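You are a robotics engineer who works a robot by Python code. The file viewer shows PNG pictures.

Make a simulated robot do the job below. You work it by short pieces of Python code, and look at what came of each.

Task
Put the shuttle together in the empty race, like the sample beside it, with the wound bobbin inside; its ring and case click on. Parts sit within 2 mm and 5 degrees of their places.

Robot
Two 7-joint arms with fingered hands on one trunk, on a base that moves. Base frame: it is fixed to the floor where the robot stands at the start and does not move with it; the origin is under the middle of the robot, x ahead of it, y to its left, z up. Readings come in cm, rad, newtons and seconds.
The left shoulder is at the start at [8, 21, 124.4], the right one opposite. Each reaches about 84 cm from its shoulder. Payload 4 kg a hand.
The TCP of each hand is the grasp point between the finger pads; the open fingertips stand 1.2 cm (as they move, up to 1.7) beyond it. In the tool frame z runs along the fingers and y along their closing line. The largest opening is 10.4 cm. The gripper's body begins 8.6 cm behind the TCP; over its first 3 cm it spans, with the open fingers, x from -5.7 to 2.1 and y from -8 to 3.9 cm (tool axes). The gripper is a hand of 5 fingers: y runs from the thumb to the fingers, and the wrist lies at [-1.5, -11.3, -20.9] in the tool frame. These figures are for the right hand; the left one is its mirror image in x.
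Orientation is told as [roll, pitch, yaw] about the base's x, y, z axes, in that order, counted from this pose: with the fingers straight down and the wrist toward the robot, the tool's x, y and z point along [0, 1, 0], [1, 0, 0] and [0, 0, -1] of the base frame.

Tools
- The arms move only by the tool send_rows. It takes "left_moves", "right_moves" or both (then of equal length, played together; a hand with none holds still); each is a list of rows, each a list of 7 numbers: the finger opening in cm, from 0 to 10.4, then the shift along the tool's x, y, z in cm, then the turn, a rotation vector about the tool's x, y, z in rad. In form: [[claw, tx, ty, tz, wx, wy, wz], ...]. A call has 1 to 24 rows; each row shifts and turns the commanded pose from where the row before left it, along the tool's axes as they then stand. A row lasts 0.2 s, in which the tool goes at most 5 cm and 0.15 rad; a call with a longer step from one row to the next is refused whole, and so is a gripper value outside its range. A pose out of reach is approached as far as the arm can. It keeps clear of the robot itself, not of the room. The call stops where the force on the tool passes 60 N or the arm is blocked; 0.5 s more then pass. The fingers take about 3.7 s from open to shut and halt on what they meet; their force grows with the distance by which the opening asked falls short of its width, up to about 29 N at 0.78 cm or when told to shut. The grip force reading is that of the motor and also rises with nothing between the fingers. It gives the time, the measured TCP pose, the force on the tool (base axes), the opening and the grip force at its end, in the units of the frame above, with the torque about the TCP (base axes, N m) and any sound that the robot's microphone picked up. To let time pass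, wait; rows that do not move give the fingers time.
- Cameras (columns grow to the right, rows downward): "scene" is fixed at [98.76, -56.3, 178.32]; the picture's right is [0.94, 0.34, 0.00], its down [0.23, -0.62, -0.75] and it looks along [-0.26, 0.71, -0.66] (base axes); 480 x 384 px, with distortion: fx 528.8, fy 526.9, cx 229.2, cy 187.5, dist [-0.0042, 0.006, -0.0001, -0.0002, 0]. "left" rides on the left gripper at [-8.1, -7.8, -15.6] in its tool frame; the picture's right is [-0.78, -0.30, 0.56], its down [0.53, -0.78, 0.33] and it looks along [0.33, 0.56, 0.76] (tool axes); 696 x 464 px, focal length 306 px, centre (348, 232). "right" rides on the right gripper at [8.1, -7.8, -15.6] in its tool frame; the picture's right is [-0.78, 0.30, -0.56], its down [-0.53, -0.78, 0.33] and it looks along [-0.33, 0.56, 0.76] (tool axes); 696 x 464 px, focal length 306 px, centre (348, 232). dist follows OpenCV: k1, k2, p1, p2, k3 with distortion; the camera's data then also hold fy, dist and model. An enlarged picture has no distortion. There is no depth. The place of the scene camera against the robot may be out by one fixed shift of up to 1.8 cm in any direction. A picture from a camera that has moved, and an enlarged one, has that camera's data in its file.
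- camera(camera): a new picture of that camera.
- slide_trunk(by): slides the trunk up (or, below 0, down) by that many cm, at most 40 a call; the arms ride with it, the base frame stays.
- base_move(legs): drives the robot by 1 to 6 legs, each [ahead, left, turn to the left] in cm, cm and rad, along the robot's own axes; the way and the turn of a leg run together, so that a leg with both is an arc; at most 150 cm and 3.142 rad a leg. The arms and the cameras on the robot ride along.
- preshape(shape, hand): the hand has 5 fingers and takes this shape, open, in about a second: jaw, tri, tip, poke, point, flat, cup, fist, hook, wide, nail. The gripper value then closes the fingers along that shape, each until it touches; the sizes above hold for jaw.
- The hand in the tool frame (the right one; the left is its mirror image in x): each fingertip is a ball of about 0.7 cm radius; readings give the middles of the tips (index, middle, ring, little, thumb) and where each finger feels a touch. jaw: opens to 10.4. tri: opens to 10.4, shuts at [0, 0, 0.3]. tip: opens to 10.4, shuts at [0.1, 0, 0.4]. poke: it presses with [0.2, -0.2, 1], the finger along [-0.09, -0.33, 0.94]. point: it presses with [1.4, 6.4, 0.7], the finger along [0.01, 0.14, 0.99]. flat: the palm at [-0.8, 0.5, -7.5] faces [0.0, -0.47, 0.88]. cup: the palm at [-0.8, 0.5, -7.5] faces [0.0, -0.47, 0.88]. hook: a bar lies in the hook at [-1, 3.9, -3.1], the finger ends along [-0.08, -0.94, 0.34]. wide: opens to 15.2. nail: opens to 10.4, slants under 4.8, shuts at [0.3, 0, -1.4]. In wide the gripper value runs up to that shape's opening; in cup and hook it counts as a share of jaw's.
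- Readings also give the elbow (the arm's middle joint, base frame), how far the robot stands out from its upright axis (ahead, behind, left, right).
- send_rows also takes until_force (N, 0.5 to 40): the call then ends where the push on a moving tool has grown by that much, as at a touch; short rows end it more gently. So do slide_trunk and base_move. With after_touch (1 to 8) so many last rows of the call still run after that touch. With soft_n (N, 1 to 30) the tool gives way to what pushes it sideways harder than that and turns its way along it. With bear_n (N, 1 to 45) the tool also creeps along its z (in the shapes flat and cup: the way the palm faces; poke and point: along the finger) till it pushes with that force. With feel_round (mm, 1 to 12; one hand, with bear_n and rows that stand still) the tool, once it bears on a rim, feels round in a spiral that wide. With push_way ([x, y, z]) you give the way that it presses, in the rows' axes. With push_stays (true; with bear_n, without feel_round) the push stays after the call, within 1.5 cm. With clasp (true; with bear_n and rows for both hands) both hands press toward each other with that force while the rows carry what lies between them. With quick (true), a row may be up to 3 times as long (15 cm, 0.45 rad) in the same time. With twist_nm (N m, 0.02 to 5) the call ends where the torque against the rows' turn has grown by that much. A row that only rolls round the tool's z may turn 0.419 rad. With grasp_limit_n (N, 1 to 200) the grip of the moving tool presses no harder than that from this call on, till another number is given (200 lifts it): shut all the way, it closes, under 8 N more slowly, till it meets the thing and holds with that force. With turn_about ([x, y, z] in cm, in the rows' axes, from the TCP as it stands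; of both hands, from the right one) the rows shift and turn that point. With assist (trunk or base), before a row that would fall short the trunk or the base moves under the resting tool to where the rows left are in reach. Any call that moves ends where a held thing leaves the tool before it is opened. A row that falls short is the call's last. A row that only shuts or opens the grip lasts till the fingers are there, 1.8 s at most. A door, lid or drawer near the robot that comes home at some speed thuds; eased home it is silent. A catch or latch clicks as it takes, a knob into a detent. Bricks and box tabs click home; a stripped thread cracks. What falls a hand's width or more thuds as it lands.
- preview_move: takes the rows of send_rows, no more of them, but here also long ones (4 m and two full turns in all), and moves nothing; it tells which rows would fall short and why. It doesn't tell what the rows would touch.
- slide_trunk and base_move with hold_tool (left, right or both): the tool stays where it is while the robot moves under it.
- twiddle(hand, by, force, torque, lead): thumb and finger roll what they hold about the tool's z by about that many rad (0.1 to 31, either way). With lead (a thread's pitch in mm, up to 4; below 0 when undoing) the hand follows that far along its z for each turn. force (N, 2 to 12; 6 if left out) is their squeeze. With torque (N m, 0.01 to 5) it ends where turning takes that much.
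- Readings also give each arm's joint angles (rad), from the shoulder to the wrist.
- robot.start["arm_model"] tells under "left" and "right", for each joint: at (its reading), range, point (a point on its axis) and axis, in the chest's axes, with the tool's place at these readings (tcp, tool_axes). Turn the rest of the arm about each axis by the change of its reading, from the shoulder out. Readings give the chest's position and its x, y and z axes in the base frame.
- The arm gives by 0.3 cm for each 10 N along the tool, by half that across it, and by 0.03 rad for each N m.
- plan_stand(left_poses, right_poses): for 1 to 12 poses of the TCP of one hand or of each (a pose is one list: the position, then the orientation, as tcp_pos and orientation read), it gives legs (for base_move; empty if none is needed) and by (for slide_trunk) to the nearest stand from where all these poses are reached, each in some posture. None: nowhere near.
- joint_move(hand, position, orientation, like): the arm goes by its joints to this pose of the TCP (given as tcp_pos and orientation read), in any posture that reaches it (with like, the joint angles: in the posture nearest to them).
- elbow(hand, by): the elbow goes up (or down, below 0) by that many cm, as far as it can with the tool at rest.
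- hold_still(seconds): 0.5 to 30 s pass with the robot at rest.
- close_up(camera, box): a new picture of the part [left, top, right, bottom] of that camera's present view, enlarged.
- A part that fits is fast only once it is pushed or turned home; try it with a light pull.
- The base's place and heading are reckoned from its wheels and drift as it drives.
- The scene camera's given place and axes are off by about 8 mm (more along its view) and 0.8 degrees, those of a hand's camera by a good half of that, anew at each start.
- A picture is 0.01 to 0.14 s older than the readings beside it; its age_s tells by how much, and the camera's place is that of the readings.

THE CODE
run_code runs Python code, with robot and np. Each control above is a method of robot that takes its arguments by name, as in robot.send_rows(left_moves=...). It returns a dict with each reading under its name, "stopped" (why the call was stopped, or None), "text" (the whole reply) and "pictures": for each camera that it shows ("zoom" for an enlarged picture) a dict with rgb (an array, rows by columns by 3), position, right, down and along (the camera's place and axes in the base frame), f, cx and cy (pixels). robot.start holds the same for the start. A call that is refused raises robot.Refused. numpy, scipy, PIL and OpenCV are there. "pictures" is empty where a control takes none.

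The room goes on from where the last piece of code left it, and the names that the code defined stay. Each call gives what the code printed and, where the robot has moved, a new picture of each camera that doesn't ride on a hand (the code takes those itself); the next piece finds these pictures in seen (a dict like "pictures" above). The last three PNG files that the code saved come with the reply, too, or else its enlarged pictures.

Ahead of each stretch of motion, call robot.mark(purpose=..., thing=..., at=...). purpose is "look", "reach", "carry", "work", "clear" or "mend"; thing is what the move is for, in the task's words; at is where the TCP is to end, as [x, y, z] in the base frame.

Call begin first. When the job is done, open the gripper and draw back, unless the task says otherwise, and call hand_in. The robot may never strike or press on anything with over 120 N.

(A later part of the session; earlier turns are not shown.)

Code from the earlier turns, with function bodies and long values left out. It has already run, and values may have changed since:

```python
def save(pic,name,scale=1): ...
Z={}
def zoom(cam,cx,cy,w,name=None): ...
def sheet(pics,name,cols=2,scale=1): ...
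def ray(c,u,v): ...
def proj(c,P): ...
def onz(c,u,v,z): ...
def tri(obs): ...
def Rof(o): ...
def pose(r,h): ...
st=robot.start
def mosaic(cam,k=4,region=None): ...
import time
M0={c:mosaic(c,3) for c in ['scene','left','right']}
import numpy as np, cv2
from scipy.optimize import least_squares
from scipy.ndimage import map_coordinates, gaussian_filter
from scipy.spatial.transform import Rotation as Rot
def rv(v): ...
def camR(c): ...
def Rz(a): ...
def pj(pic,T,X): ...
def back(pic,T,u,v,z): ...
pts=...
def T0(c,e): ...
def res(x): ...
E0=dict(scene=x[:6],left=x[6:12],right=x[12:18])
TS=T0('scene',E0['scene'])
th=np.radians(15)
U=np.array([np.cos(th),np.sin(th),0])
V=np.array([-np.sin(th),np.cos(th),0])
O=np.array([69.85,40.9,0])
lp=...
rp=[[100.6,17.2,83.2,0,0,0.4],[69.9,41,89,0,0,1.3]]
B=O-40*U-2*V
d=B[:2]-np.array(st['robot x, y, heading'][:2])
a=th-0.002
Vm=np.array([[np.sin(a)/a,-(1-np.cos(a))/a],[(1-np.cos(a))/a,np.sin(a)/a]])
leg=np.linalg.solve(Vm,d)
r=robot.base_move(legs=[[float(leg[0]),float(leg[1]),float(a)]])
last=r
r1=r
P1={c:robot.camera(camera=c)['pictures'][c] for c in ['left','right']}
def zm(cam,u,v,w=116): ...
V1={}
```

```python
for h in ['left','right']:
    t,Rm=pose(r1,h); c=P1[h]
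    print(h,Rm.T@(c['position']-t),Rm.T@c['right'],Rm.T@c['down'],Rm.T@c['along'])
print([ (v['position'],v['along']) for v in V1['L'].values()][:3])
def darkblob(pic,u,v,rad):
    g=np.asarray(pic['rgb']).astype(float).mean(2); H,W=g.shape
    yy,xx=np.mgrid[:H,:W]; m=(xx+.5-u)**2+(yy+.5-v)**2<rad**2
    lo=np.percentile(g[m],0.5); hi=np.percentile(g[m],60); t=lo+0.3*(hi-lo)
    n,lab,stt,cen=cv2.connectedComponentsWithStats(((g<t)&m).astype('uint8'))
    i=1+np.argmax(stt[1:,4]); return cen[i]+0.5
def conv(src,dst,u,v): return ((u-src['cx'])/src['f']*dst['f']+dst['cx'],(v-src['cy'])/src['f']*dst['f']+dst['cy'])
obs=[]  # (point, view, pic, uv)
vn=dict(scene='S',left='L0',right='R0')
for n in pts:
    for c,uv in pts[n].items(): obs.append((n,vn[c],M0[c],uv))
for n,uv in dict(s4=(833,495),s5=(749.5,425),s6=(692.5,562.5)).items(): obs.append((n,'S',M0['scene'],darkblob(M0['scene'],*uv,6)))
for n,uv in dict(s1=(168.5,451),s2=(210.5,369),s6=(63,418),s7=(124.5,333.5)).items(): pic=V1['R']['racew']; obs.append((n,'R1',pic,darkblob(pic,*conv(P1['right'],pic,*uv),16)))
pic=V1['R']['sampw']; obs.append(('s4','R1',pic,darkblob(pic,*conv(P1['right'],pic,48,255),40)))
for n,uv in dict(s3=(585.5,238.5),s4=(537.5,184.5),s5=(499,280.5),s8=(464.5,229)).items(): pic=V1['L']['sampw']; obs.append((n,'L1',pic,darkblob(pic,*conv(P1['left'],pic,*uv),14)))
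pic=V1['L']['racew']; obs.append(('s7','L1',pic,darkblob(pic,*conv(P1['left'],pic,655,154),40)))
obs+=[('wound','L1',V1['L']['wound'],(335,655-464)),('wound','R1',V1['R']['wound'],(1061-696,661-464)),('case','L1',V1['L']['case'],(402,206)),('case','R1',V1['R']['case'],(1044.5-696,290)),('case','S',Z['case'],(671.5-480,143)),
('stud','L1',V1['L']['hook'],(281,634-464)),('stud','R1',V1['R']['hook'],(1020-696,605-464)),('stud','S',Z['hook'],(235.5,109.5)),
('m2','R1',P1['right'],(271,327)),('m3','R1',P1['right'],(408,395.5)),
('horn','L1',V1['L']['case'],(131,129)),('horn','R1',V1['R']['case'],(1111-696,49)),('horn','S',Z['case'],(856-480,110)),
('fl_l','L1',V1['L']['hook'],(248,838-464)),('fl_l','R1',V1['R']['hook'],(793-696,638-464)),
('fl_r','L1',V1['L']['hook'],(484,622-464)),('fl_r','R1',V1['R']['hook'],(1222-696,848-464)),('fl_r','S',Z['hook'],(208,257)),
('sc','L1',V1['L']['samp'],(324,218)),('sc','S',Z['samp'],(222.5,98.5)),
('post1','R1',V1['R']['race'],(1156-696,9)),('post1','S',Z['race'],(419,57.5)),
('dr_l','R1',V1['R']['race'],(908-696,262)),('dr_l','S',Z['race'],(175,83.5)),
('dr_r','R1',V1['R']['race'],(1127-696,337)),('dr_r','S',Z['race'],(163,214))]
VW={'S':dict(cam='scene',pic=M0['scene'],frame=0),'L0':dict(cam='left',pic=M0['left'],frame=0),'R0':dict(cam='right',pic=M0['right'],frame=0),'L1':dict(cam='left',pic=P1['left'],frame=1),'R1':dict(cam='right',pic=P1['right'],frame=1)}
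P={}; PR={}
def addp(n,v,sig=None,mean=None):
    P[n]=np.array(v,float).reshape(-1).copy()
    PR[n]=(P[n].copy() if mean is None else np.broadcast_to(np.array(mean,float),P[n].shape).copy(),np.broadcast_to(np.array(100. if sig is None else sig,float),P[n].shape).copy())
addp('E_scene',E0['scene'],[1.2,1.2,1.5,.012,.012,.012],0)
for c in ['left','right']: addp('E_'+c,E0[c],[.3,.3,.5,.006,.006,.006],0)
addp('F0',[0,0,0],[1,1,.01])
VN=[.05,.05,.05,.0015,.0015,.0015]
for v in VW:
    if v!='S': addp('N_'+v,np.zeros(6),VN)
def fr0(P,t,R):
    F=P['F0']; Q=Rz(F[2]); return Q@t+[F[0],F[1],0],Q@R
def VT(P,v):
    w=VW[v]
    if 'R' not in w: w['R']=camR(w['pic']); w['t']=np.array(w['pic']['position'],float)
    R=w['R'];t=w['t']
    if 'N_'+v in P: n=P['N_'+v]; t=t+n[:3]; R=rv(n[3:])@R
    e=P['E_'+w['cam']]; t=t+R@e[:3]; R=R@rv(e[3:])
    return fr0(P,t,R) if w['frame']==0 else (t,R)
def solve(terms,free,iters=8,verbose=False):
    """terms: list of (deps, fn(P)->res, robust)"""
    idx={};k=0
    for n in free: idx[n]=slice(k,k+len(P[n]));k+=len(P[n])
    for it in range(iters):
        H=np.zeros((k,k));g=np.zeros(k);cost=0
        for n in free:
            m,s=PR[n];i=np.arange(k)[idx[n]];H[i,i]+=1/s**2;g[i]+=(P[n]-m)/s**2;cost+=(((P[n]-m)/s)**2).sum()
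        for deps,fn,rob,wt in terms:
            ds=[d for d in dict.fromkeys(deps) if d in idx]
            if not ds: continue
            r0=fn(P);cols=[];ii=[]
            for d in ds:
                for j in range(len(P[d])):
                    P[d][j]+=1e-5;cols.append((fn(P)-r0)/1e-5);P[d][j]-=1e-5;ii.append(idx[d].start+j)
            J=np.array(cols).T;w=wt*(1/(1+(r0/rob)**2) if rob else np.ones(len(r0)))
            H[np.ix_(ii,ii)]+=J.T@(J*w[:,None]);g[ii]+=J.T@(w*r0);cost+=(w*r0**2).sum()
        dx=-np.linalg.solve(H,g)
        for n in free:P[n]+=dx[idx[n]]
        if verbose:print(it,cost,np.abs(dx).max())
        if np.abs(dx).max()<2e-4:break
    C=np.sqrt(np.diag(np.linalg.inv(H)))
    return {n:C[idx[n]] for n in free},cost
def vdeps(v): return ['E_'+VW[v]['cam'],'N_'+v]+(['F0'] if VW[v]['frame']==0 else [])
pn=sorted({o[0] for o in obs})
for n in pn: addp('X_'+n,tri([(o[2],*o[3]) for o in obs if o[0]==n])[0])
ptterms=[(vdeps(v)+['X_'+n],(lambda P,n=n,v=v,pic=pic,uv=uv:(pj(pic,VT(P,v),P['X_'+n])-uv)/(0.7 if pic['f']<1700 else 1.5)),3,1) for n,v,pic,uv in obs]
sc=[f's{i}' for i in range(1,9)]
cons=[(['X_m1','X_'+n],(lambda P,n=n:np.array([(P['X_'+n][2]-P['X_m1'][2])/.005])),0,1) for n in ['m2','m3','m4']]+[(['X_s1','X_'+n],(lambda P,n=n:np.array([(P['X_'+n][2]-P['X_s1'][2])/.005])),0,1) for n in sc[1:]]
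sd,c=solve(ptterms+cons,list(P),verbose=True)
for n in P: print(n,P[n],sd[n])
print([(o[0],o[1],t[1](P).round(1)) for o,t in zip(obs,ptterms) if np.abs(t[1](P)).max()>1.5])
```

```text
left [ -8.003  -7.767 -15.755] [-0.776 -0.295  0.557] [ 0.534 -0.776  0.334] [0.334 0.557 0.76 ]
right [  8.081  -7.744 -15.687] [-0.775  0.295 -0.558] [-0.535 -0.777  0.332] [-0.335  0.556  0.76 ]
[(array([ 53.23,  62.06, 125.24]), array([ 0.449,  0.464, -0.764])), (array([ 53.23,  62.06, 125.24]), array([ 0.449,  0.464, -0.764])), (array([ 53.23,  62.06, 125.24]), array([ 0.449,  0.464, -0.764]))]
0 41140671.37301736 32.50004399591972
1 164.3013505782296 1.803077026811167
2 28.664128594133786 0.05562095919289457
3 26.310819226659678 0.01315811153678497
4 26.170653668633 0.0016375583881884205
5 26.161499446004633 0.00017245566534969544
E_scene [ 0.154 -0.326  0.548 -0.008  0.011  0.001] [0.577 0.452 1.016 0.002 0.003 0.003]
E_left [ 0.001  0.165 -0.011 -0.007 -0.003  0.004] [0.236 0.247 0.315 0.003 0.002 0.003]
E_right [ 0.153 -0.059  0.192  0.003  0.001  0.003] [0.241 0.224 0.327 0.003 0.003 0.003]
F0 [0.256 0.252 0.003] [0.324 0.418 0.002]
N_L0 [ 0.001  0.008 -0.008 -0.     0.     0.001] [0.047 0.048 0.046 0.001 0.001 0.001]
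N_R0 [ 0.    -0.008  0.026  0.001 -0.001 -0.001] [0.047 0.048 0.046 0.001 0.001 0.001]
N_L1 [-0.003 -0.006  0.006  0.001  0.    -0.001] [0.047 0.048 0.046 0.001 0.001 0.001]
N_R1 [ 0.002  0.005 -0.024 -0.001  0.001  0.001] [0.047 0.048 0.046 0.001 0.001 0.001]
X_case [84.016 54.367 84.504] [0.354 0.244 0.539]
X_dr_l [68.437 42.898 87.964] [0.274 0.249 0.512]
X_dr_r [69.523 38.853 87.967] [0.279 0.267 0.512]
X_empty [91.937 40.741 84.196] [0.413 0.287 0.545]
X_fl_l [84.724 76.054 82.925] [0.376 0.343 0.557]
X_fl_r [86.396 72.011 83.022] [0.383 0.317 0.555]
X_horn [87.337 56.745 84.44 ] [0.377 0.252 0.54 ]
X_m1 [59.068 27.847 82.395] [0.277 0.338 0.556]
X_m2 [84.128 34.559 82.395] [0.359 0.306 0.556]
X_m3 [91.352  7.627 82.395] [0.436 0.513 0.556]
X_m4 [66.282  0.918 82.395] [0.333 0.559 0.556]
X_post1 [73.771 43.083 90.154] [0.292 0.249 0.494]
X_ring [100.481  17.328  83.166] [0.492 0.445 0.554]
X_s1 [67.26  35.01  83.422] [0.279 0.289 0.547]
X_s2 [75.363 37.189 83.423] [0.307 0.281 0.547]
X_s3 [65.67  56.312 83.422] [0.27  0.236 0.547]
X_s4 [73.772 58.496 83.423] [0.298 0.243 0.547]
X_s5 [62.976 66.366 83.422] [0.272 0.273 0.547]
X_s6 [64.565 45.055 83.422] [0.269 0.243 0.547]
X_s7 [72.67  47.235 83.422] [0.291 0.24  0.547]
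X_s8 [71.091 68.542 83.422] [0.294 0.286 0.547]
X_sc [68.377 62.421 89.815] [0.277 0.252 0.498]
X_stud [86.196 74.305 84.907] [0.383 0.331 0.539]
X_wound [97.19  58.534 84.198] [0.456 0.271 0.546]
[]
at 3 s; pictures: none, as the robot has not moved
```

```python
def circ(r,z,a0=-np.pi,a1=np.pi,n=60,c=(0,0)):
    a=a0+(a1-a0)*(np.arange(n)+.5)/n
    return np.stack([c[0]+r*np.cos(a),c[1]+r*np.sin(a),np.full(n,z)],1),np.stack([-np.sin(a),np.cos(a),np.zeros(n)],1)
def line(A,B,n=10,m=.12):
    A=np.array(A,float);B=np.array(B,float);s=np.linspace(m,1-m,n)[:,None];d=B-A
    return A+s*d,np.tile(d/np.linalg.norm(d),(n,1))
def sil(r,z0,z1,cl,n=8):
    d=np.hypot(cl[0],cl[1]);a=np.arctan2(cl[1],cl[0]);b=np.arccos(min(r/d,1))
    A=[line([r*np.cos(q),r*np.sin(q),z0],[r*np.cos(q),r*np.sin(q),z1],n) for q in (a+b,a-b)]
    return np.vstack([A[0][0],A[1][0]]),np.vstack([A[0][1],A[1][1]])
def pol(r,a,z): return [r*np.cos(a),r*np.sin(a),z]
def m_ring(D,cl):
    Ro,Ri,h=D; return dict(ot=circ(Ro,h),it=circ(Ri,h),ob=circ(Ro,0),ib=circ(Ri,0),s=sil(Ro,0,h,cl,4))
def i_ring(D,X):
    r=np.hypot(X[...,0],X[...,1]);z=X[...,2];return (r<D[0]-.01)&(r>D[1]+.01)&(z>.01)&(z<D[2]-.01)
def m_bob(D,cl):
    R,h,rh,tf=D; return dict(t=circ(R,h),t2=circ(R,h-tf),b=circ(R,0),hole=circ(rh,h-.05,n=24))
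def i_bob(D,X):
    r=np.hypot(X[...,0],X[...,1]);z=X[...,2];return (r<D[0]-.01)&(r>D[2]+.08)&(z>.01)&(z<D[1]-.01)
def m_case(D,cl):
    R,h,rh,L,w,hz,l0,l1,lw,lz=D
    return dict(t=circ(R,h,.25,2*np.pi-.25),b=circ(R,0),s=sil(R,0,h,cl),hole=circ(rh,h-.05,n=24),h1=line([R,w,hz],[L,w,hz],16),h2=line([R,-w,hz],[L,-w,hz],16),h3=line([L,w,hz],[L,-w,hz],4,.25),
      l1=line([-l0,lw,lz],[-l1,lw,lz],6),l2=line([-l0,-lw,lz],[-l1,-lw,lz],6),l3=line([-l0,-lw,lz],[-l0,lw,lz],4),l4=line([-l1,-lw,lz],[-l1,lw,lz],4))
def i_case(D,X):
    r=np.hypot(X[...,0],X[...,1]);z=X[...,2];return ((r<D[0]-.01)&(r>D[2]+.08)&(z>.01)&(z<D[1]-.01))|((X[...,0]>1)&(X[...,0]<D[3])&(abs(X[...,1])<D[4]+.03)&(z<D[5]-.02)&(z>D[5]-.3))
def m_hook(D,cl):
    Rf,hf,Rw,hw,Rb,hb,al,rs,hs,rt=D
    o=dict(ft=circ(Rf,hf,-al+.04,al-.04),fb=circ(Rf,0.05,-al+.04,al-.04),wt=circ(Rw,hw,-al+.04,al-.04),bb=circ(Rb,0.03,al+.08,2*np.pi-al-.08,40),bi=circ(Rb,hb,-al+.1,al-.1,40),s=sil(rs,hb,hs-.25,cl,14),sb=circ(rs,hb,n=20),st=circ(rt,hs,n=20))
    for k,s in (('l',1),('r',-1)):
        o['e1'+k]=line(pol(Rw,s*al,hf),pol(Rf,s*al,hf),6); o['e2'+k]=line(pol(Rf,s*al,0.05),pol(Rf,s*al,hf),6); o['e3'+k]=line(pol(Rw,s*al,hf),pol(Rw,s*al,hw),6); o['e4'+k]=line(pol(Rb,s*al,0),pol(Rf,s*al,0),6)
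    return o
def i_hook(D,X):
    Rf,hf,Rw,hw,Rb,hb,al,rs,hs,rt=D;e=.012
    r=np.hypot(X[...,0],X[...,1]);z=X[...,2];a=abs(np.arctan2(X[...,1],X[...,0]))<al-.006
    return (z>0)&((a&(r>Rb+e)&(((r<Rf-e)&(z<hf-e))|((r<Rw-e)&(z<hw-e))))|((r<Rb-e)&(z<hb-e))|((r<rs-e)&(z<hs-.1)))
def m_race(D,cl):
    Rb,zr,Rr,zl,Rp,Rd,ad,zb,x0,x1,pw,zp,Rc,zf,nw,Rrt=D;pi=np.pi
    o=dict(rim=circ(Rb,zr,n=90),rimi=circ(Rrt,zr,n=90),led=circ(Rr,zl,n=90),bot=circ(Rb,zb,n=90),s=sil(Rb,zb,zr,cl),do=circ(Rp,zl,pi-ad+.05,pi+ad-.05,40),di=circ(Rd,zf,pi-ad+.05,pi+ad-.05,30),pc=circ(Rc,zl,n=70),fl=circ(Rp,zf,-pi+ad+.05,pi-ad-.05,50))
    for k,s in (('l',1),('r',-1)):
        o['d'+k]=line(pol(Rd+.1,pi+s*ad,zl),pol(Rp,pi+s*ad,zl),8)
        o['pa'+k]=line([x0,s*pw,1],[x0,s*pw,zp],20,.04);o['pb'+k]=line([x1,s*pw,1],[x1,s*pw,zp],20,.04);o['pt'+k]=line([x0,s*pw,zp],[x1,s*pw,zp],6)
        o['pn'+k]=line([x0,s*nw,zp],[x1,s*nw,zp],6);o['pe'+k]=line([x1,s*nw,zp],[x1,s*pw,zp],3,.3)
    return o
def i_race(D,X):
    Rb,zr,Rr,zl,Rp,Rd,ad,zb,x0,x1,pw,zp,Rc,zf,nw,Rrt=D;e=.015
    x=X[...,0];y=X[...,1];r=np.hypot(x,y);z=X[...,2];a=abs(np.arctan2(y,-x))<ad-.006
    return ((r<Rb-e)&(z>zb+e)&((z<zf-e)|((z<zl-e)&((r>Rp+e)|(a&(r>Rd+e))))|((z<zr-e)&(r>Rr+e))))|((r<2.4)&(z<zb+.1))|((x>x0+e)&(x<x1-e)&(abs(y)<pw-e)&(z<zp-e)&((abs(y)>.35)|(z<zp-.7)))
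def m_plate(D,cl):
    sx,sy,sz,sr=D
    return {f's{i}{j}':circ(sr,sz,n=12,c=(i*sx,j*sy)) for i in(-1,1) for j in(-1,1)}
def m_mat(D,cl):
    a,b=D;c=[[a,b,0],[-a,b,0],[-a,-b,0],[a,-b,0]]
    return {f'e{i}':line(c[i],c[(i+1)%4],60,.01) for i in range(4)}
none=lambda D,X:np.zeros(X.shape[:-1],bool)
MOD=dict(ring=(m_ring,i_ring),bob=(m_bob,i_bob),case=(m_case,i_case),hook=(m_hook,i_hook),race=(m_race,i_race),plate=(m_plate,none),mat=(m_mat,none))
addp('D_ring',[2.88,1.93,.85],.2);addp('D_bob',[1.37,1.8,.32,.12],.1);addp('D_case',[1.55,2.1,.32,4.08,.22,2.1,.42,1.4,.3,2.18],.1)
addp('D_hook',[2.27,.58,1.84,1.3,1.62,.27,1.84,.28,2.5,.17],.1)
addp('D_race',[3.18,5.83,2.93,5.57,2.32,1.65,1.13,4.3,3.5,4.2,.8,7.76,2.4,4.97,.5,3.0],.15)
addp('D_plate',[4.2,5.2,1.027,.19],[.005,.005,.05,.05]);addp('D_mat',[12.97,13.94],.3);addp('zt',[82.39],1)
X=lambda n:P['X_'+n]
hd=lambda d:np.arctan2(d[1],d[0])
OB={}
def addo(n,models,xy,dz,yaw,free_z=False,tilt=1e-4,yawsig=1):
    OB[n]=models; addp('O_'+n,[xy[0],xy[1],dz,0,0,yaw],[3,3,1 if free_z else 1e-3,tilt,tilt,yawsig])
addo('race',['race','plate'],(X('s1')+X('s2')+X('s6')+X('s7'))/4,0,th);addo('srace',['race','plate'],(X('s3')+X('s4')+X('s5')+X('s8'))/4,0,th)
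addo('mat',['mat'],(X('m1')+X('m3'))/2,0.01,th,True);addo('ring',['ring'],X('ring'),0,0,yawsig=1e-4);addo('wound',['bob'],X('wound'),0,0,yawsig=1e-4);addo('empty',['bob'],X('empty'),0,0,yawsig=1e-4)
addo('case',['case'],X('case'),0,hd(X('horn')-X('case')));addo('hook',['hook'],X('stud'),0,hd(X('fl_l')-X('fl_r'))-np.pi/2)
addo('sring',['ring'],X('sc'),5.6,0,True,yawsig=1e-4);addo('scase',['case'],X('sc'),7.42-2.1,th,True)
def OT(P,n):
    o=P['O_'+n];return np.array([o[0],o[1],o[2]+P['zt'][0]]),rv([o[3],o[4],0])@Rz(o[5])
def samples(P,n,m,T):
    t,R=OT(P,n);cur=MOD[m][0](P['D_'+m],R.T@(T[0]-t))
    return np.vstack([c[0] for c in cur.values()])@R.T+t,cur,R
def visible(Xw,T,occ):
    d=T[0]-Xw;d/=np.linalg.norm(d,axis=1)[:,None];s=np.r_[np.arange(.02,1,.02),np.arange(1,12,.08)]
    Q=Xw[:,None]+d[:,None]*s[None,:,None];vis=np.ones(len(Xw),bool)
    for o in occ:
        t,R=OT(P,o)
        for m in OB[o]: vis&=~MOD[m][1](P['D_'+m],(Q-t)@R).any(1)
    return vis
def prep(pic):
    if 'g' not in pic: pic['g']=gaussian_filter(np.sqrt(np.asarray(pic['rgb']).astype(np.float32)+4)*16,(1,1,0))
    return pic['g']
def snap(G,rad_cm,minpx=2.5):
    v,pic,n,m=G['v'],G['pic'],G['o'],G['m'];T=VT(P,v);Xw,cur,R=samples(P,n,m,T)
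    Tw=np.vstack([c[1] for c in cur.values()])@R.T;lab=np.concatenate([[k]*len(c[0]) for k,c in cur.items()])
    uv=pj(pic,T,Xw);tt=pj(pic,T,Xw+.01*Tw)-uv;tt/=np.linalg.norm(tt,axis=1)[:,None];nn=np.stack([-tt[:,1],tt[:,0]],1)
    g=prep(pic);H,W=g.shape[:2];dep=(Xw-T[0])@T[1][:,2]
    ok=(dep>3)&(uv[:,0]>4)&(uv[:,0]<W-4)&(uv[:,1]>4)&(uv[:,1]<H-4)
    if G.get('skip'): ok&=~np.isin(lab,G['skip'])
    if G.get('only'): ok&=np.isin(lab,G['only'])
    if ok.any(): ok[ok]=visible(Xw[ok],T,[n]+G.get('occ',[]))
    if ok.any() and 'mask' in VW[v]:
        mk=VW[v]['mask'];q=pj(VW[v]['pic'],T,Xw[ok]).astype(int);ok[ok]=~mk[np.clip(q[:,1],0,mk.shape[0]-1),np.clip(q[:,0],0,mk.shape[1]-1)]
    G['vis']=ok.copy();I=np.where(ok)[0]
    if len(I)==0: G['I']=I;return
    ppc=pic['f']/np.median(dep[I]);rad=max(minpx,rad_cm*ppc);s=np.arange(-rad-1,rad+1.01,.25)
    prof=0
    for k in (-2,-1,0,1,2):
        q=uv[I,None]+nn[I,None]*s[None,:,None]+k*(.5 if m=='plate' else 1)*tt[I,None]-.5
        prof=prof+np.stack([map_coordinates(g[...,c],[q[...,1],q[...,0]],order=1,mode='nearest') for c in range(3)],-1)/5
    gr=np.linalg.norm(gaussian_filter(prof,(0,2,0),order=(0,1,0),mode='nearest'),axis=2)*4
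    pk=np.zeros_like(gr,bool);pk[:,1:-1]=(gr[:,1:-1]>=gr[:,:-2])&(gr[:,1:-1]>gr[:,2:]);pk&=abs(s)[None]<=rad
    sco=gr*pk*np.exp(-.5*(s/(rad*.7))**2)[None];j=sco.argmax(1);good=sco.max(1)>G.get('thr',1.5)
    G['I']=I[good];G['uv']=(uv[I]+nn[I]*s[j][:,None])[good];G['n']=nn[I][good];G['sig']=max(.45,.012*ppc);G['lab']=lab[I][good]
def gterm(G):
    def fn(P):
        T=VT(P,G['v']);Xw=samples(P,G['o'],G['m'],T)[0][G['I']]
        return ((pj(G['pic'],T,Xw)-G['uv'])*G['n']).sum(1)/G['sig']
    return (vdeps(G['v'])+['O_'+G['o'],'D_'+G['m'],'zt'],fn,1.5,G.get('w',.15))
def overlay(pic,Gs,gam=.7,k=1):
    im=(255*(np.asarray(pic['rgb'])/255.)**gam).astype('uint8');im=cv2.resize(im,None,fx=k,fy=k,interpolation=cv2.INTER_CUBIC)
    for G in Gs:
        if G['pic'] is not pic: continue
        T=VT(P,G['v']);uv=pj(pic,T,samples(P,G['o'],G['m'],T)[0][G['vis']])
        for u in uv: cv2.circle(im,tuple(np.round((u*k-.5)*16).astype(int)),18,(0,255,0),-1,cv2.LINE_AA,4)
    return im
GS=[]
def addg(v,pic,o,ms=None,to=None,**k):
    for m in ms or OB[o]: (GS if to is None else to).append(dict(v=v,pic=pic,o=o,m=m,**k))
SO=['srace','sring','scase']
def addsample(v,pic,to=None):
    for o in SO: addg(v,pic,o,to=to,occ=[q for q in SO if q!=o],skip=['ob','ib','b','led','do','di','pc','fl','dl','dr','rimi','hole'])
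for n in ['hook','case','wound','ring']: addg('S',Z[n],n)
addg('S',Z['empty'],'empty',only=['t','hole']);addg('S',Z['race'],'race');addsample('S',Z['samp']);addg('S',M0['scene'],'mat')
for o in ['race','srace']: addg('S',M0['scene'],o,['plate'],occ=SO)
addg('L0',M0['left'],'mat');addg('R0',M0['right'],'mat');addg('L0',Z['a'],'race',skip=['s11','s-11']);addg('L0',Z['b'],'ring');addg('R0',Z['c'],'ring');addg('R0',M0['right'],'race',['plate']);addg('L0',M0['left'],'wound');addg('L0',M0['left'],'empty',only=['t'])
for v,k in (('L1','L'),('R1','R')):
    for n in ['hook','case','wound']: addg(v,V1[k][n],n)
    addg(v,V1[k]['empty'],'empty',only=['t','hole']);addg(v,V1[k]['racew'],'race',['plate']);addg(v,V1[k]['sampw'],'srace',['plate'],occ=SO)
addsample('L1',V1['L']['samp']);addg('R1',V1['R']['race'],'race',['race']);addg('R1',V1['R']['m2'],'mat');addg('R1',V1['R']['m3'],'mat')
def fit(Gs,free,rads=(.12,.08,.05,.04),extra=[]):
    for rd in rads:
        for G in Gs: snap(G,rd)
        sd,c=solve([gterm(G) for G in Gs if len(G['I'])]+extra,free,4)
    return sd,c
t0=time.time()
sd,c=fit(GS,[n for n in P if n[:2] in('O_','D_')],(.12,.08))
sd,c=fit(GS,[n for n in P if n[:2]!='X_'],(.06,.04,.04));print(c,time.time()-t0)
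for n in sd: print(n,P[n])
sheet([overlay(q,GS) for q in [V1['L']['samp'],V1['R']['race'],V1['L']['hook'],V1['R']['hook']]],'a.png')
sheet([overlay(q,GS) for q in [V1['L']['case'],V1['L']['wound'],Z['a'],Z['c']]],'b.png')
sheet([overlay(Z[q],GS) for q in ['samp','race','hook','case','wound','ring']],'c.png',3)
```

```text
331.5211387978959 5.662777662277222
E_scene [ 0.259 -0.25   0.457 -0.008  0.01   0.001]
E_left [-0.046  0.258  0.065 -0.006 -0.002  0.004]
E_right [ 0.259 -0.054  0.266  0.002 -0.001  0.003]
F0 [0.19  0.219 0.003]
N_L0 [-0.01   0.048  0.032 -0.001  0.     0.001]
N_R0 [ 0.011 -0.048  0.078 -0.    -0.001 -0.   ]
N_L1 [ 0.016 -0.04  -0.034  0.001  0.    -0.001]
N_R1 [-0.017  0.039 -0.075  0.     0.001  0.   ]
D_ring [2.901 1.961 0.91 ]
D_bob [1.351 1.792 0.33  0.126]
D_case [1.571 2.103 0.341 4.079 0.242 2.071 0.446 1.42  0.311 2.188]
D_hook [2.282 0.638 1.882 1.282 1.596 0.282 1.886 0.29  2.544 0.188]
D_race [3.196 5.88  2.98  5.598 2.332 1.729 1.12  4.285 3.4   4.188 0.895 7.781 2.336 4.998 0.497 3.043]
D_plate [4.2   5.2   1.065 0.182]
D_mat [12.996 13.999]
zt [82.262]
O_race [69.941 41.147  0.    -0.    -0.     0.262]
O_srace [68.353 62.464 -0.    -0.    -0.     0.262]
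O_mat [75.2   17.7    0.001 -0.    -0.     0.262]
O_ring [100.44   17.271  -0.     -0.     -0.      0.   ]
O_wound [97.21  58.565 -0.    -0.    -0.     0.   ]
O_empty [91.981 40.794 -0.    -0.    -0.    -0.   ]
O_case [84.012 54.4    0.     0.    -0.     0.617]
O_hook [86.195 74.354  0.    -0.    -0.     0.393]
O_sring [68.354 62.464  5.663 -0.    -0.    -0.   ]
O_scase [68.351 62.465  5.323  0.     0.     0.264]
at 3 s; pictures: a.png, b.png, c.png
```

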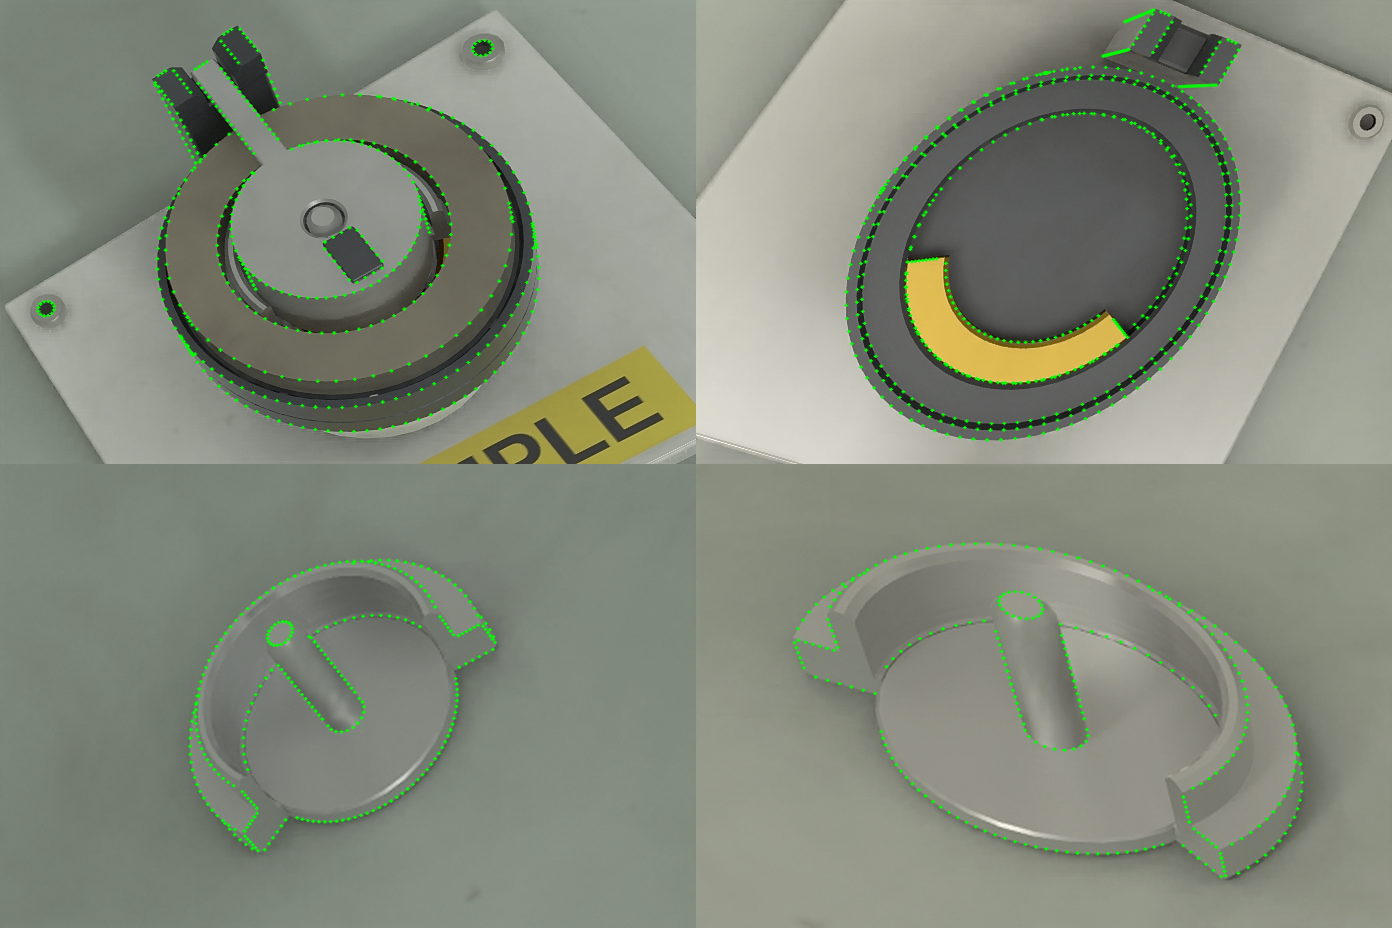

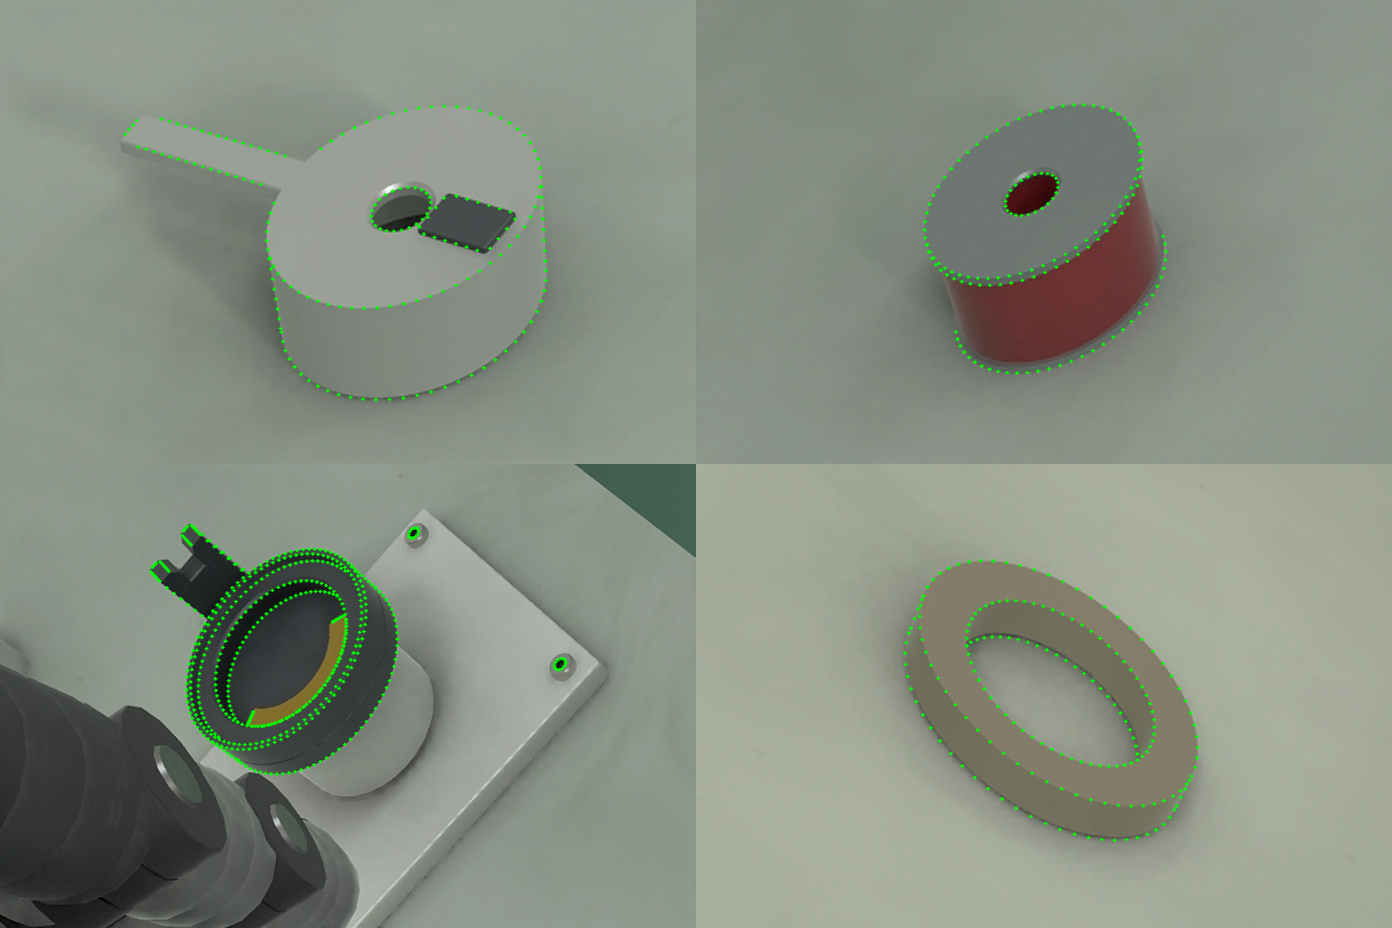

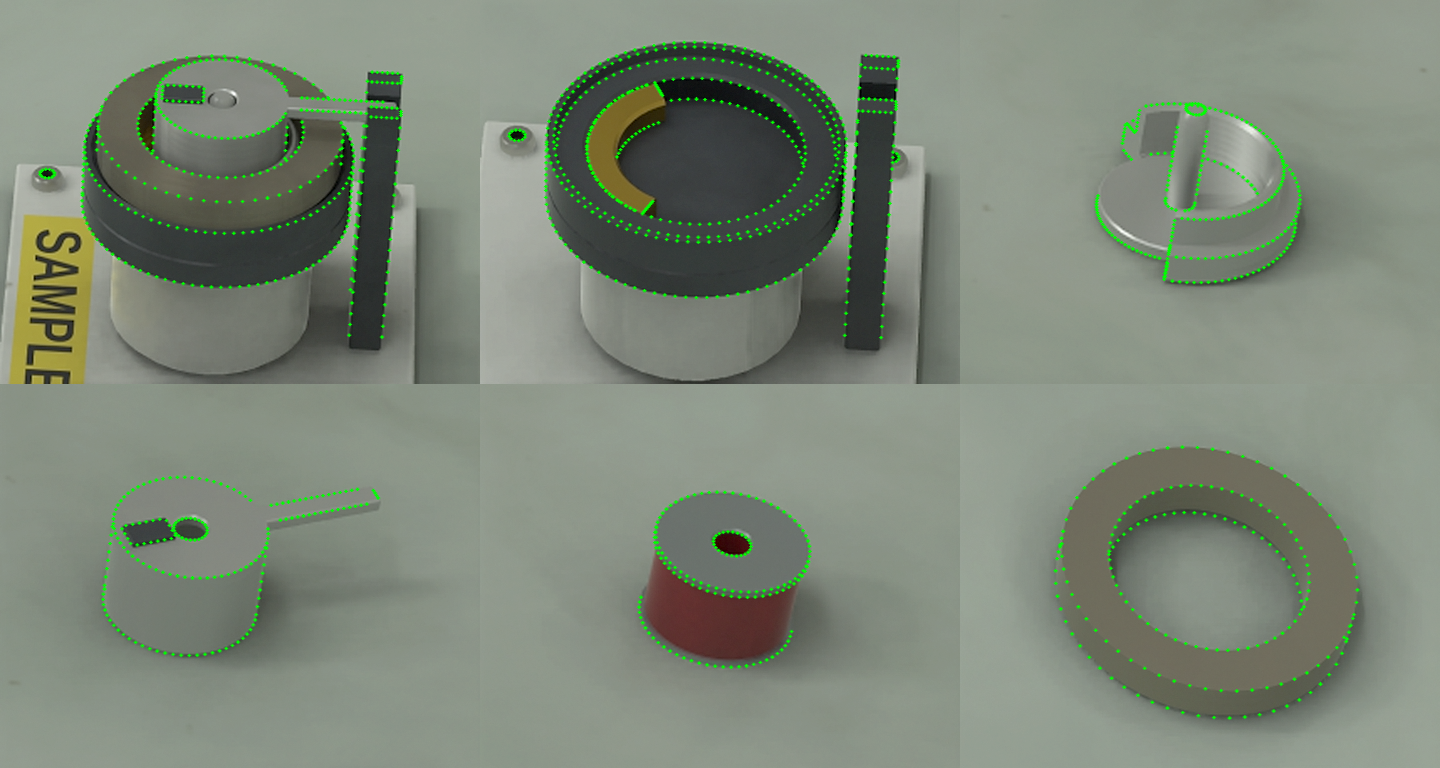

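```python
from scipy.spatial.transform import Slerp
from scipy.special import comb
def bez(C,n=200):
    C=np.array(C,float);k=len(C)-1;s=np.linspace(0,1,n)[:,None]
    return sum(comb(k,i)*s**i*(1-s)**(k-i)*C[i] for i in range(k+1))
def mkrows(C,Ra,Rb,g0,g1,n,gfrac=(0,1),rfrac=(0,1),ease=.75):
    B=bez(C);L=np.r_[0,np.cumsum(np.linalg.norm(np.diff(B,axis=0),axis=1))]
    q=np.linspace(0,1,n+1);s=ease*(q*q*(3-2*q))+(1-ease)*q
    X=np.stack([np.interp(s*L[-1],L,B[:,i]) for i in range(3)],1) if L[-1]>1e-9 else np.tile(B[0],(n+1,1))
    Rs=Slerp([0,1],Rot.from_matrix([Ra,Rb]))(np.clip((s-rfrac[0])/(rfrac[1]-rfrac[0]),0,1)).as_matrix()
    gs=g0+(g1-g0)*np.clip((q-gfrac[0])/(gfrac[1]-gfrac[0]),0,1)
    return [[float(v) for v in [gs[i+1],*(Rs[i].T@(X[i+1]-X[i])),*Rot.from_matrix(Rs[i].T@Rs[i+1]).as_rotvec()]] for i in range(n)]
def show(r,hs=('left','right')):
    print('stopped:',r['stopped'])
    for l in r['text'].split('\n'):
        if l.startswith(('trunk','robot x','stands','chest')):continue
        if l.startswith(('left_','right_')) and not l.startswith(tuple(hs)):continue
        print(l)
LOG=[]
def do(fn,hs=('left','right'),**k):
    global last
    r=getattr(robot,fn)(**k);last=r;LOG.append((fn,k,{a:b for a,b in r.items() if a!='pictures'}));show(r,hs);return r
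fl=lambda v:[float(x) for x in v]
ZT=P['zt'][0]
hk=OT(P,'hook')[0];rg=OT(P,'ring')[0]
robot.mark(purpose='reach',thing='shuttle hook',at=fl(hk+[0,0,2.4]))
do('preshape',('left',),shape='tip',hand='left')
robot.mark(purpose='reach',thing='ring',at=fl(rg+[0,0,1.2]))
do('preshape',('right',),shape='tri',hand='right')
tl,Rl=pose(last,'left');tr,Rr=pose(last,'right')
gl=hk+[0,0,6.0];gr=rg+[0,0,4.5]
rowsL=mkrows([tl,gl+[-3,-.3,11],gl],Rl,Rof([0,0,.393]),10.4,2.0,17,gfrac=(0,.9))
rowsR=mkrows([tr,gr+[-2,2,11],gr],Rr,Rof([0,0,.45]),10.4,7.6,17,gfrac=(0,.4))
print(robot.preview_move(left_moves=rowsL,right_moves=rowsR)['text'])
sheet([robot.camera(camera=c)['pictures'][c] for c in ['left','right']],'a.png')
```

```text
stopped: None
time: 4.0
left_tcp_pos: [58.49, 71.74, 109.52]
left_orientation: [-0.001, 0.002, 0.264]
left_wrist_force: [-1.5, 0.2, 0.1]
left_wrist_torque: [0.02, -0.01, 0.01]
left_finger_gap: 9.77
left_grasp_force: 0.1
left_shape: tip
left_fingertips: [[0.0, 5.91, 0.21], [0.83, -0.23, -4.6], [2.52, -0.64, -5.24], [3.68, -0.88, -5.62], [0.0, -5.9, 0.17]]
left_joint angles: [-1.571, -1.161, 2.143, 2.203, 1.241, -1.67, 0.379]
left_elbow: [24.87, 77.13, 111.49]
stopped: None
time: 5.2
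right_tcp_pos: [79.8, 38.86, 111.12]
right_orientation: [-0.001, 0.003, 0.261]
right_wrist_force: [-0.2, 0.1, 0.3]
right_wrist_torque: [0.01, 0.0, -0.02]
right_finger_gap: 10.24
right_grasp_force: 0.0
right_shape: tri
right_fingertips: [[0.71, 5.81, 0.36], [-0.96, 5.91, 0.34], [-2.56, -0.7, -5.24], [-3.69, -0.91, -5.64], [-0.01, -5.88, 0.22]]
right_joint angles: [-0.848, 0.969, 0.445, 1.78, -0.688, -1.932, -0.035]
right_elbow: [54.28, 32.44, 105.72]
left hand would fall short: row 7, 8, 9, 10, 11, 12, 13, 14, 16 (row 7: joint 1, 2 at its end (1 is at the shoulder); short by 1.3 cm and 0.0 rad; another posture of the arm reaches the last pose; with assist the robot looks for a place from which the rows are in reach)
left fingertips at the last pose, as now bent (base frame): [[91.5, 76.4, 88.2], [85.5, 74.9, 93.1], [84.5, 76.2, 93.9], [83.9, 77.2, 94.6], [80.6, 71.9, 88.2]]
right fingertips at the last pose, as now bent (base frame): [[105.2, 20.5, 86.5], [106.1, 19.0, 86.4], [100.8, 14.6, 92.3], [101.2, 13.5, 92.9], [95.0, 14.6, 86.6]]
at 7 s; pictures: scene, a.png
```

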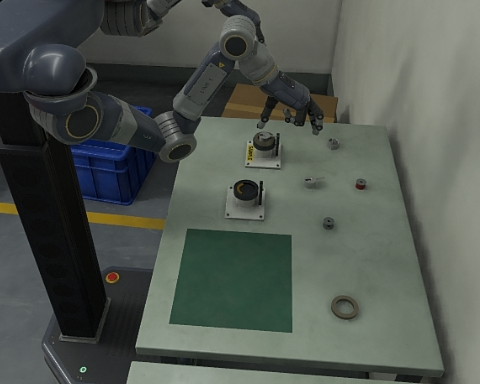

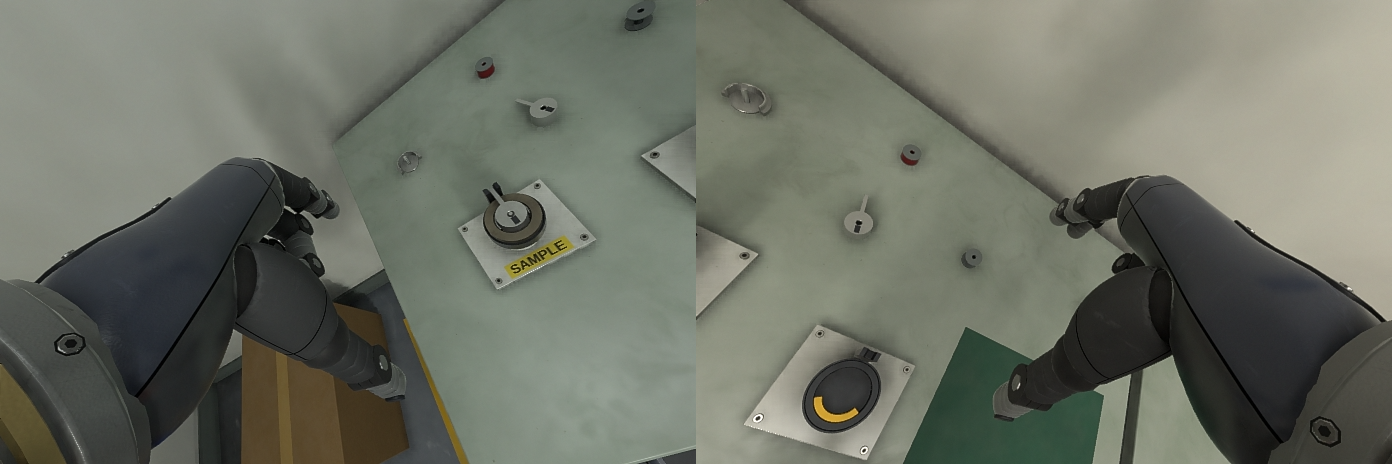

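```python
AM=robot.start['arm_model']
def fk(h,q,r=None):
    m=AM[h];R=np.eye(3);t=np.zeros(3);pts=[]
    for i in range(7):
        a=np.array(m['axis'][i]);a=a/np.linalg.norm(a);pt=np.array(m['point'][i]);pts.append(R@pt+t)
        Q=rv(a*(q[i]-m['at'][i]));t=R@(pt-Q@pt)+t;R=R@Q
    r=r or last;C=np.array(r['chest axes']).T;c=np.array(r['chest position'])
    return C@(R@m['tcp']+t)+c,C@R@np.array(m['tool_axes']).T,np.array(pts)@C.T+c
def ik(h,pos,Rm,q0,w=.3):
    lo,hi=np.array(AM[h]['range']).T
    def f(q):
        t,R,_=fk(h,q);return np.r_[t-pos,40*Rot.from_matrix(Rm.T@R).as_rotvec(),w*(q-q0)]
    s=least_squares(f,np.clip(q0,lo+.01,hi-.01),bounds=(lo,hi));return s.x,np.linalg.norm(s.fun[:6])
for h in ['left','right']: print(fk(h,last[h+'_joint angles'])[0],last[h+'_tcp_pos'])
rc=OT(P,'race')[0];wb=OT(P,'wound')[0];cs=OT(P,'case')[0]
qn=np.array([.55,.9,-.5,1.3,.4,-1.5,0.])
for nm,pos,yaw in [('hook+14',hk+[-3,0,14],.39),('hook',hk+[0,0,2.4],.39),('race',rc+[0,0,7.4],.26),('race+',rc+[0,0,12],.26),('bob',wb+[0,0,2],.1),('case',cs+[0,0,2],-.95),('racecase',rc+[0,0,7.4],-1.31),('racecase+',rc+[0,0,11],-1.31)]:
    q,e=ik('left',pos,Rof([0,0,yaw]),qn);print(nm,q,round(e,2),fk('left',q)[2][3])
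q0=np.array(last['left_joint angles'])
for qn2 in [qn,np.array([.2,.9,0,1.3,.0,-1.5,0.])]:
    q1,e=ik('left',hk+[-3,0,14],Rof([0,0,.39]),qn2);print(q1)
    for s in np.linspace(0,1,9): 
        t,R,pp=fk('left',q0+s*(q1-q0));print(t,R[:,2],pp[3])
```

```text
[ 58.286  71.532 109.671] [58.5, 71.75, 109.51]
[ 79.538  38.738 111.202] [79.8, 38.86, 111.12]
hook+14 [ 0.531  0.778 -0.511  1.368  0.296 -1.407  0.149] 0.0 [ 46.769  66.433 101.849]
hook [ 0.466  0.702 -0.538  1.059  0.25  -1.041  0.148] 0.0 [ 46.361  64.414 100.424]
race [ 0.12   0.227 -0.932  1.925 -0.282 -1.607  0.762] 0.01 [38.162 55.209 94.934]
race+ [ 0.063  0.375 -0.906  1.993 -0.191 -1.789  0.788] 0.01 [42.376 56.261 96.062]
bob [ 0.042  0.958 -0.55   0.601  0.366 -0.849  0.128] 0.01 [ 55.718  59.682 105.782]
case [ 0.287  0.728 -0.541  1.004  0.917 -1.334 -1.094] 0.01 [ 48.963  62.257 100.905]
racecase [ 0.381  0.477 -0.819  1.659  0.92  -1.603 -0.919] 0.0 [42.745 60.33  97.159]
racecase+ [ 0.356  0.552 -0.792  1.708  0.971 -1.668 -0.829] 0.0 [44.585 61.212 98.155]
[ 0.531  0.778 -0.511  1.368  0.296 -1.407  0.149]
[ 58.286  71.532 109.671] [-0.     0.002 -1.   ] [ 24.928  77.349 111.478]
[53.582 72.209 98.298] [-0.14  -0.285 -0.948] [ 20.089  71.038 105.837]
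[51.107 67.215 88.837] [-0.175 -0.54  -0.823] [ 18.761  63.566 101.139]
[53.144 59.52  83.175] [-0.156 -0.709 -0.688] [21.079 56.691 97.548]
[59.473 52.997 81.83 ] [-0.124 -0.781 -0.612] [26.38  52.022 95.234]
[67.974 50.518 83.888] [-0.088 -0.763 -0.641] [33.335 50.701 94.377]
[76.105 53.31  87.697] [-0.035 -0.641 -0.767] [40.189 53.134 95.142]
[81.778 61.457 91.907] [ 0.018 -0.384 -0.923] [45.135 58.83  97.635]
[83.195 74.355 96.262] [-0.  0. -1.] [ 46.769  66.433 101.849]
[ 0.211  0.721  0.001  1.368  0.051 -1.446 -0.074]
[ 58.286  71.532 109.671] [-0.     0.002 -1.   ] [ 24.928  77.349 111.478]
[54.378 73.719 99.64 ] [-0.115 -0.218 -0.969] [ 20.877  71.627 105.908]
[51.655 71.125 90.278] [-0.165 -0.423 -0.891] [ 19.667  64.806 101.25 ]
[52.243 65.488 83.379] [-0.172 -0.573 -0.801] [21.5   58.196 97.682]
[56.727 59.723 79.959] [-0.16  -0.649 -0.744] [26.02  53.06  95.358]
[64.082 56.601 80.098] [-0.134 -0.643 -0.754] [32.378 50.4   94.41 ]
[72.347 57.863 83.237] [-0.088 -0.543 -0.835] [39.365 50.775 94.941]
[79.37  63.999 88.726] [-0.028 -0.33  -0.944] [45.611 54.174 97.004]
[83.196 74.354 96.262] [-0.  0. -1.] [ 49.847  59.979 100.583]
at 7 s; pictures: none, as the robot has not moved
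```

```python
out=[]
for fr in [0,.1,.2,.3,.45,.6]:
  for z in [97,100,103,106]:
    pos=tl+fr*(hk-tl);pos[2]=z
    for a,b in [(1.4,-1.2),(1,-.9),(.5,-.4),(0,.2),(-.4,.7)]:
        q1,e=ik('left',pos,Rof([0,0,.3]),np.array([a,.6,b,2,.3,-1.7,0.]),.15)
        if e>.1: continue
        tr_=[fk('left',q0+s*(q1-q0)) for s in np.linspace(0,1,15)]
        T=np.array([t[0] for t in tr_]);tilt=max(np.arccos(min(1,-t[1][2,2])) for t in tr_)
        d=(pos-T[0])/np.linalg.norm(pos-T[0]);dev=np.linalg.norm(np.cross(T-T[0],d),axis=1).max()
        ln=np.linalg.norm(np.diff(T,axis=0),axis=1).sum()+np.linalg.norm(pos-gl)
        out.append((round(ln,1),fr,z,round(T[:,2].min(),1),round(dev,1),round(tilt,2),q1))
for o in sorted([o for o in out if o[3]>o[2]-5.5],key=lambda o:o[0])[:25]: print(*o)
```

```text
at 7 s; pictures: none, as the robot has not moved
```

```python
for o in sorted(out,key=lambda o:-(o[3]-o[2]))[:8]: print(*o)
for o in sorted(out,key=lambda o:-(o[3]))[:5]: print(*o)
def pv(h,C,Ra,Rb,n=20):
    return robot.preview_move(**{h+'_moves':mkrows(C,Ra,Rb,10,10,n)})['text'].split('\n')[0]
Rh=Rof([0,0,.393])
for C in [[tl,tl+[0,0,-22]-3*U,tl+[0,0,-22],gl],[tl,tl+[0,0,-22]-10*U,tl+[0,0,-22]-5*U,gl],[tl,gl+[0,0,8],hk+[0,0,2.4]]]:
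    print(pv('left',C,Rl,Rh))
```

```text
67.9 0 97 90.2 10.6 0.33 [-0.077  0.27   0.817  2.199  0.23  -1.881 -0.606]
68.5 0.1 97 89.1 13.7 0.35 [-0.091  0.328  0.759  2.13   0.163 -1.843 -0.577]
101.1 0 97 88.9 20.4 0.83 [ 1.64   0.378 -1.105  2.199  0.586 -1.682 -0.145]
75.5 0 97 88.9 13.4 0.44 [ 0.299  0.208  0.396  2.199  0.317 -1.851 -0.498]
99.5 0.1 97 88.8 22.2 0.86 [ 1.512  0.46  -1.09   2.13   0.579 -1.633 -0.043]
98.2 0.2 97 88.5 23.8 0.88 [ 1.391  0.532 -1.066  2.055  0.572 -1.592  0.038]
97.3 0.3 97 88.2 25.1 0.91 [ 1.279  0.598 -1.04   1.973  0.567 -1.555  0.101]
95.3 0 97 88.0 19.5 0.73 [ 1.327  0.251 -0.726  2.199  0.484 -1.763 -0.283]
103.0 0 106 92.7 20.8 0.95 [ 1.378  0.764 -0.811  2.227  0.884 -1.897  0.168]
102.3 0.1 106 92.3 24.0 0.97 [ 1.286  0.799 -0.821  2.156  0.835 -1.86   0.203]
99.8 0 106 92.0 20.4 0.88 [ 1.205  0.667 -0.607  2.227  0.77  -2.007  0.06 ]
99.8 0 106 92.0 20.4 0.88 [ 1.205  0.667 -0.607  2.227  0.77  -2.007  0.059]
99.8 0 106 92.0 20.4 0.88 [ 1.205  0.667 -0.607  2.227  0.77  -2.007  0.059]
left hand would fall short: row 14, 15, 16, 17, 18, 19, 20 (row 14: joint 1 at its end (1 is at the shoulder); short by 2.2 cm and 0.0 rad; another posture of the arm reaches the last pose; with assist the robot looks for a place from which the rows are in reach)
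left hand would fall short: row 14, 15, 16, 17, 18, 19, 20 (row 14: joint 1 at its end (1 is at the shoulder); short by 1.2 cm and 0.0 rad; another posture of the arm reaches the last pose; with assist the robot looks for a place from which the rows are in reach)
left hand would fall short: row 8, 9, 10, 11, 12, 13, 14, 15, 16, 18 (row 8: joint 1, 2 at its end (1 is at the shoulder); short by 0.9 cm and 0.0 rad; another posture of the arm reaches the last pose; with assist the robot looks for a place from which the rows are in reach)
at 10 s; pictures: scene
```

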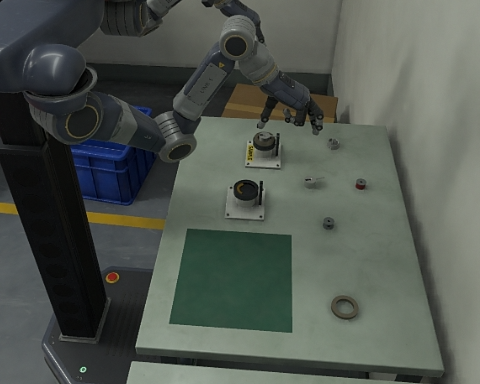

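```python
goal=hk+[-3,-.5,18.5]
q1,e=ik('left',goal,Rof([0,0,.393]),np.array([.45,.9,-.4,1.3,.3,-1.5,0.]));print(q1,e)
robot.mark(purpose='reach',thing='shuttle hook',at=fl(hk+[0,0,2.4]))
try:
    do('joint_move',('left',),hand='left',position=fl(goal),orientation=[0,0,.393],like=fl(q1))
    save(robot.camera(camera='left')['pictures']['left'],'a.png')
except robot.Refused as e: print('refused',e)
```

```text
[ 0.446  0.84  -0.384  1.404  0.256 -1.538  0.124] 0.0009115517860550746
refused it found no way there; nothing moved
at 11 s; pictures: scene
```

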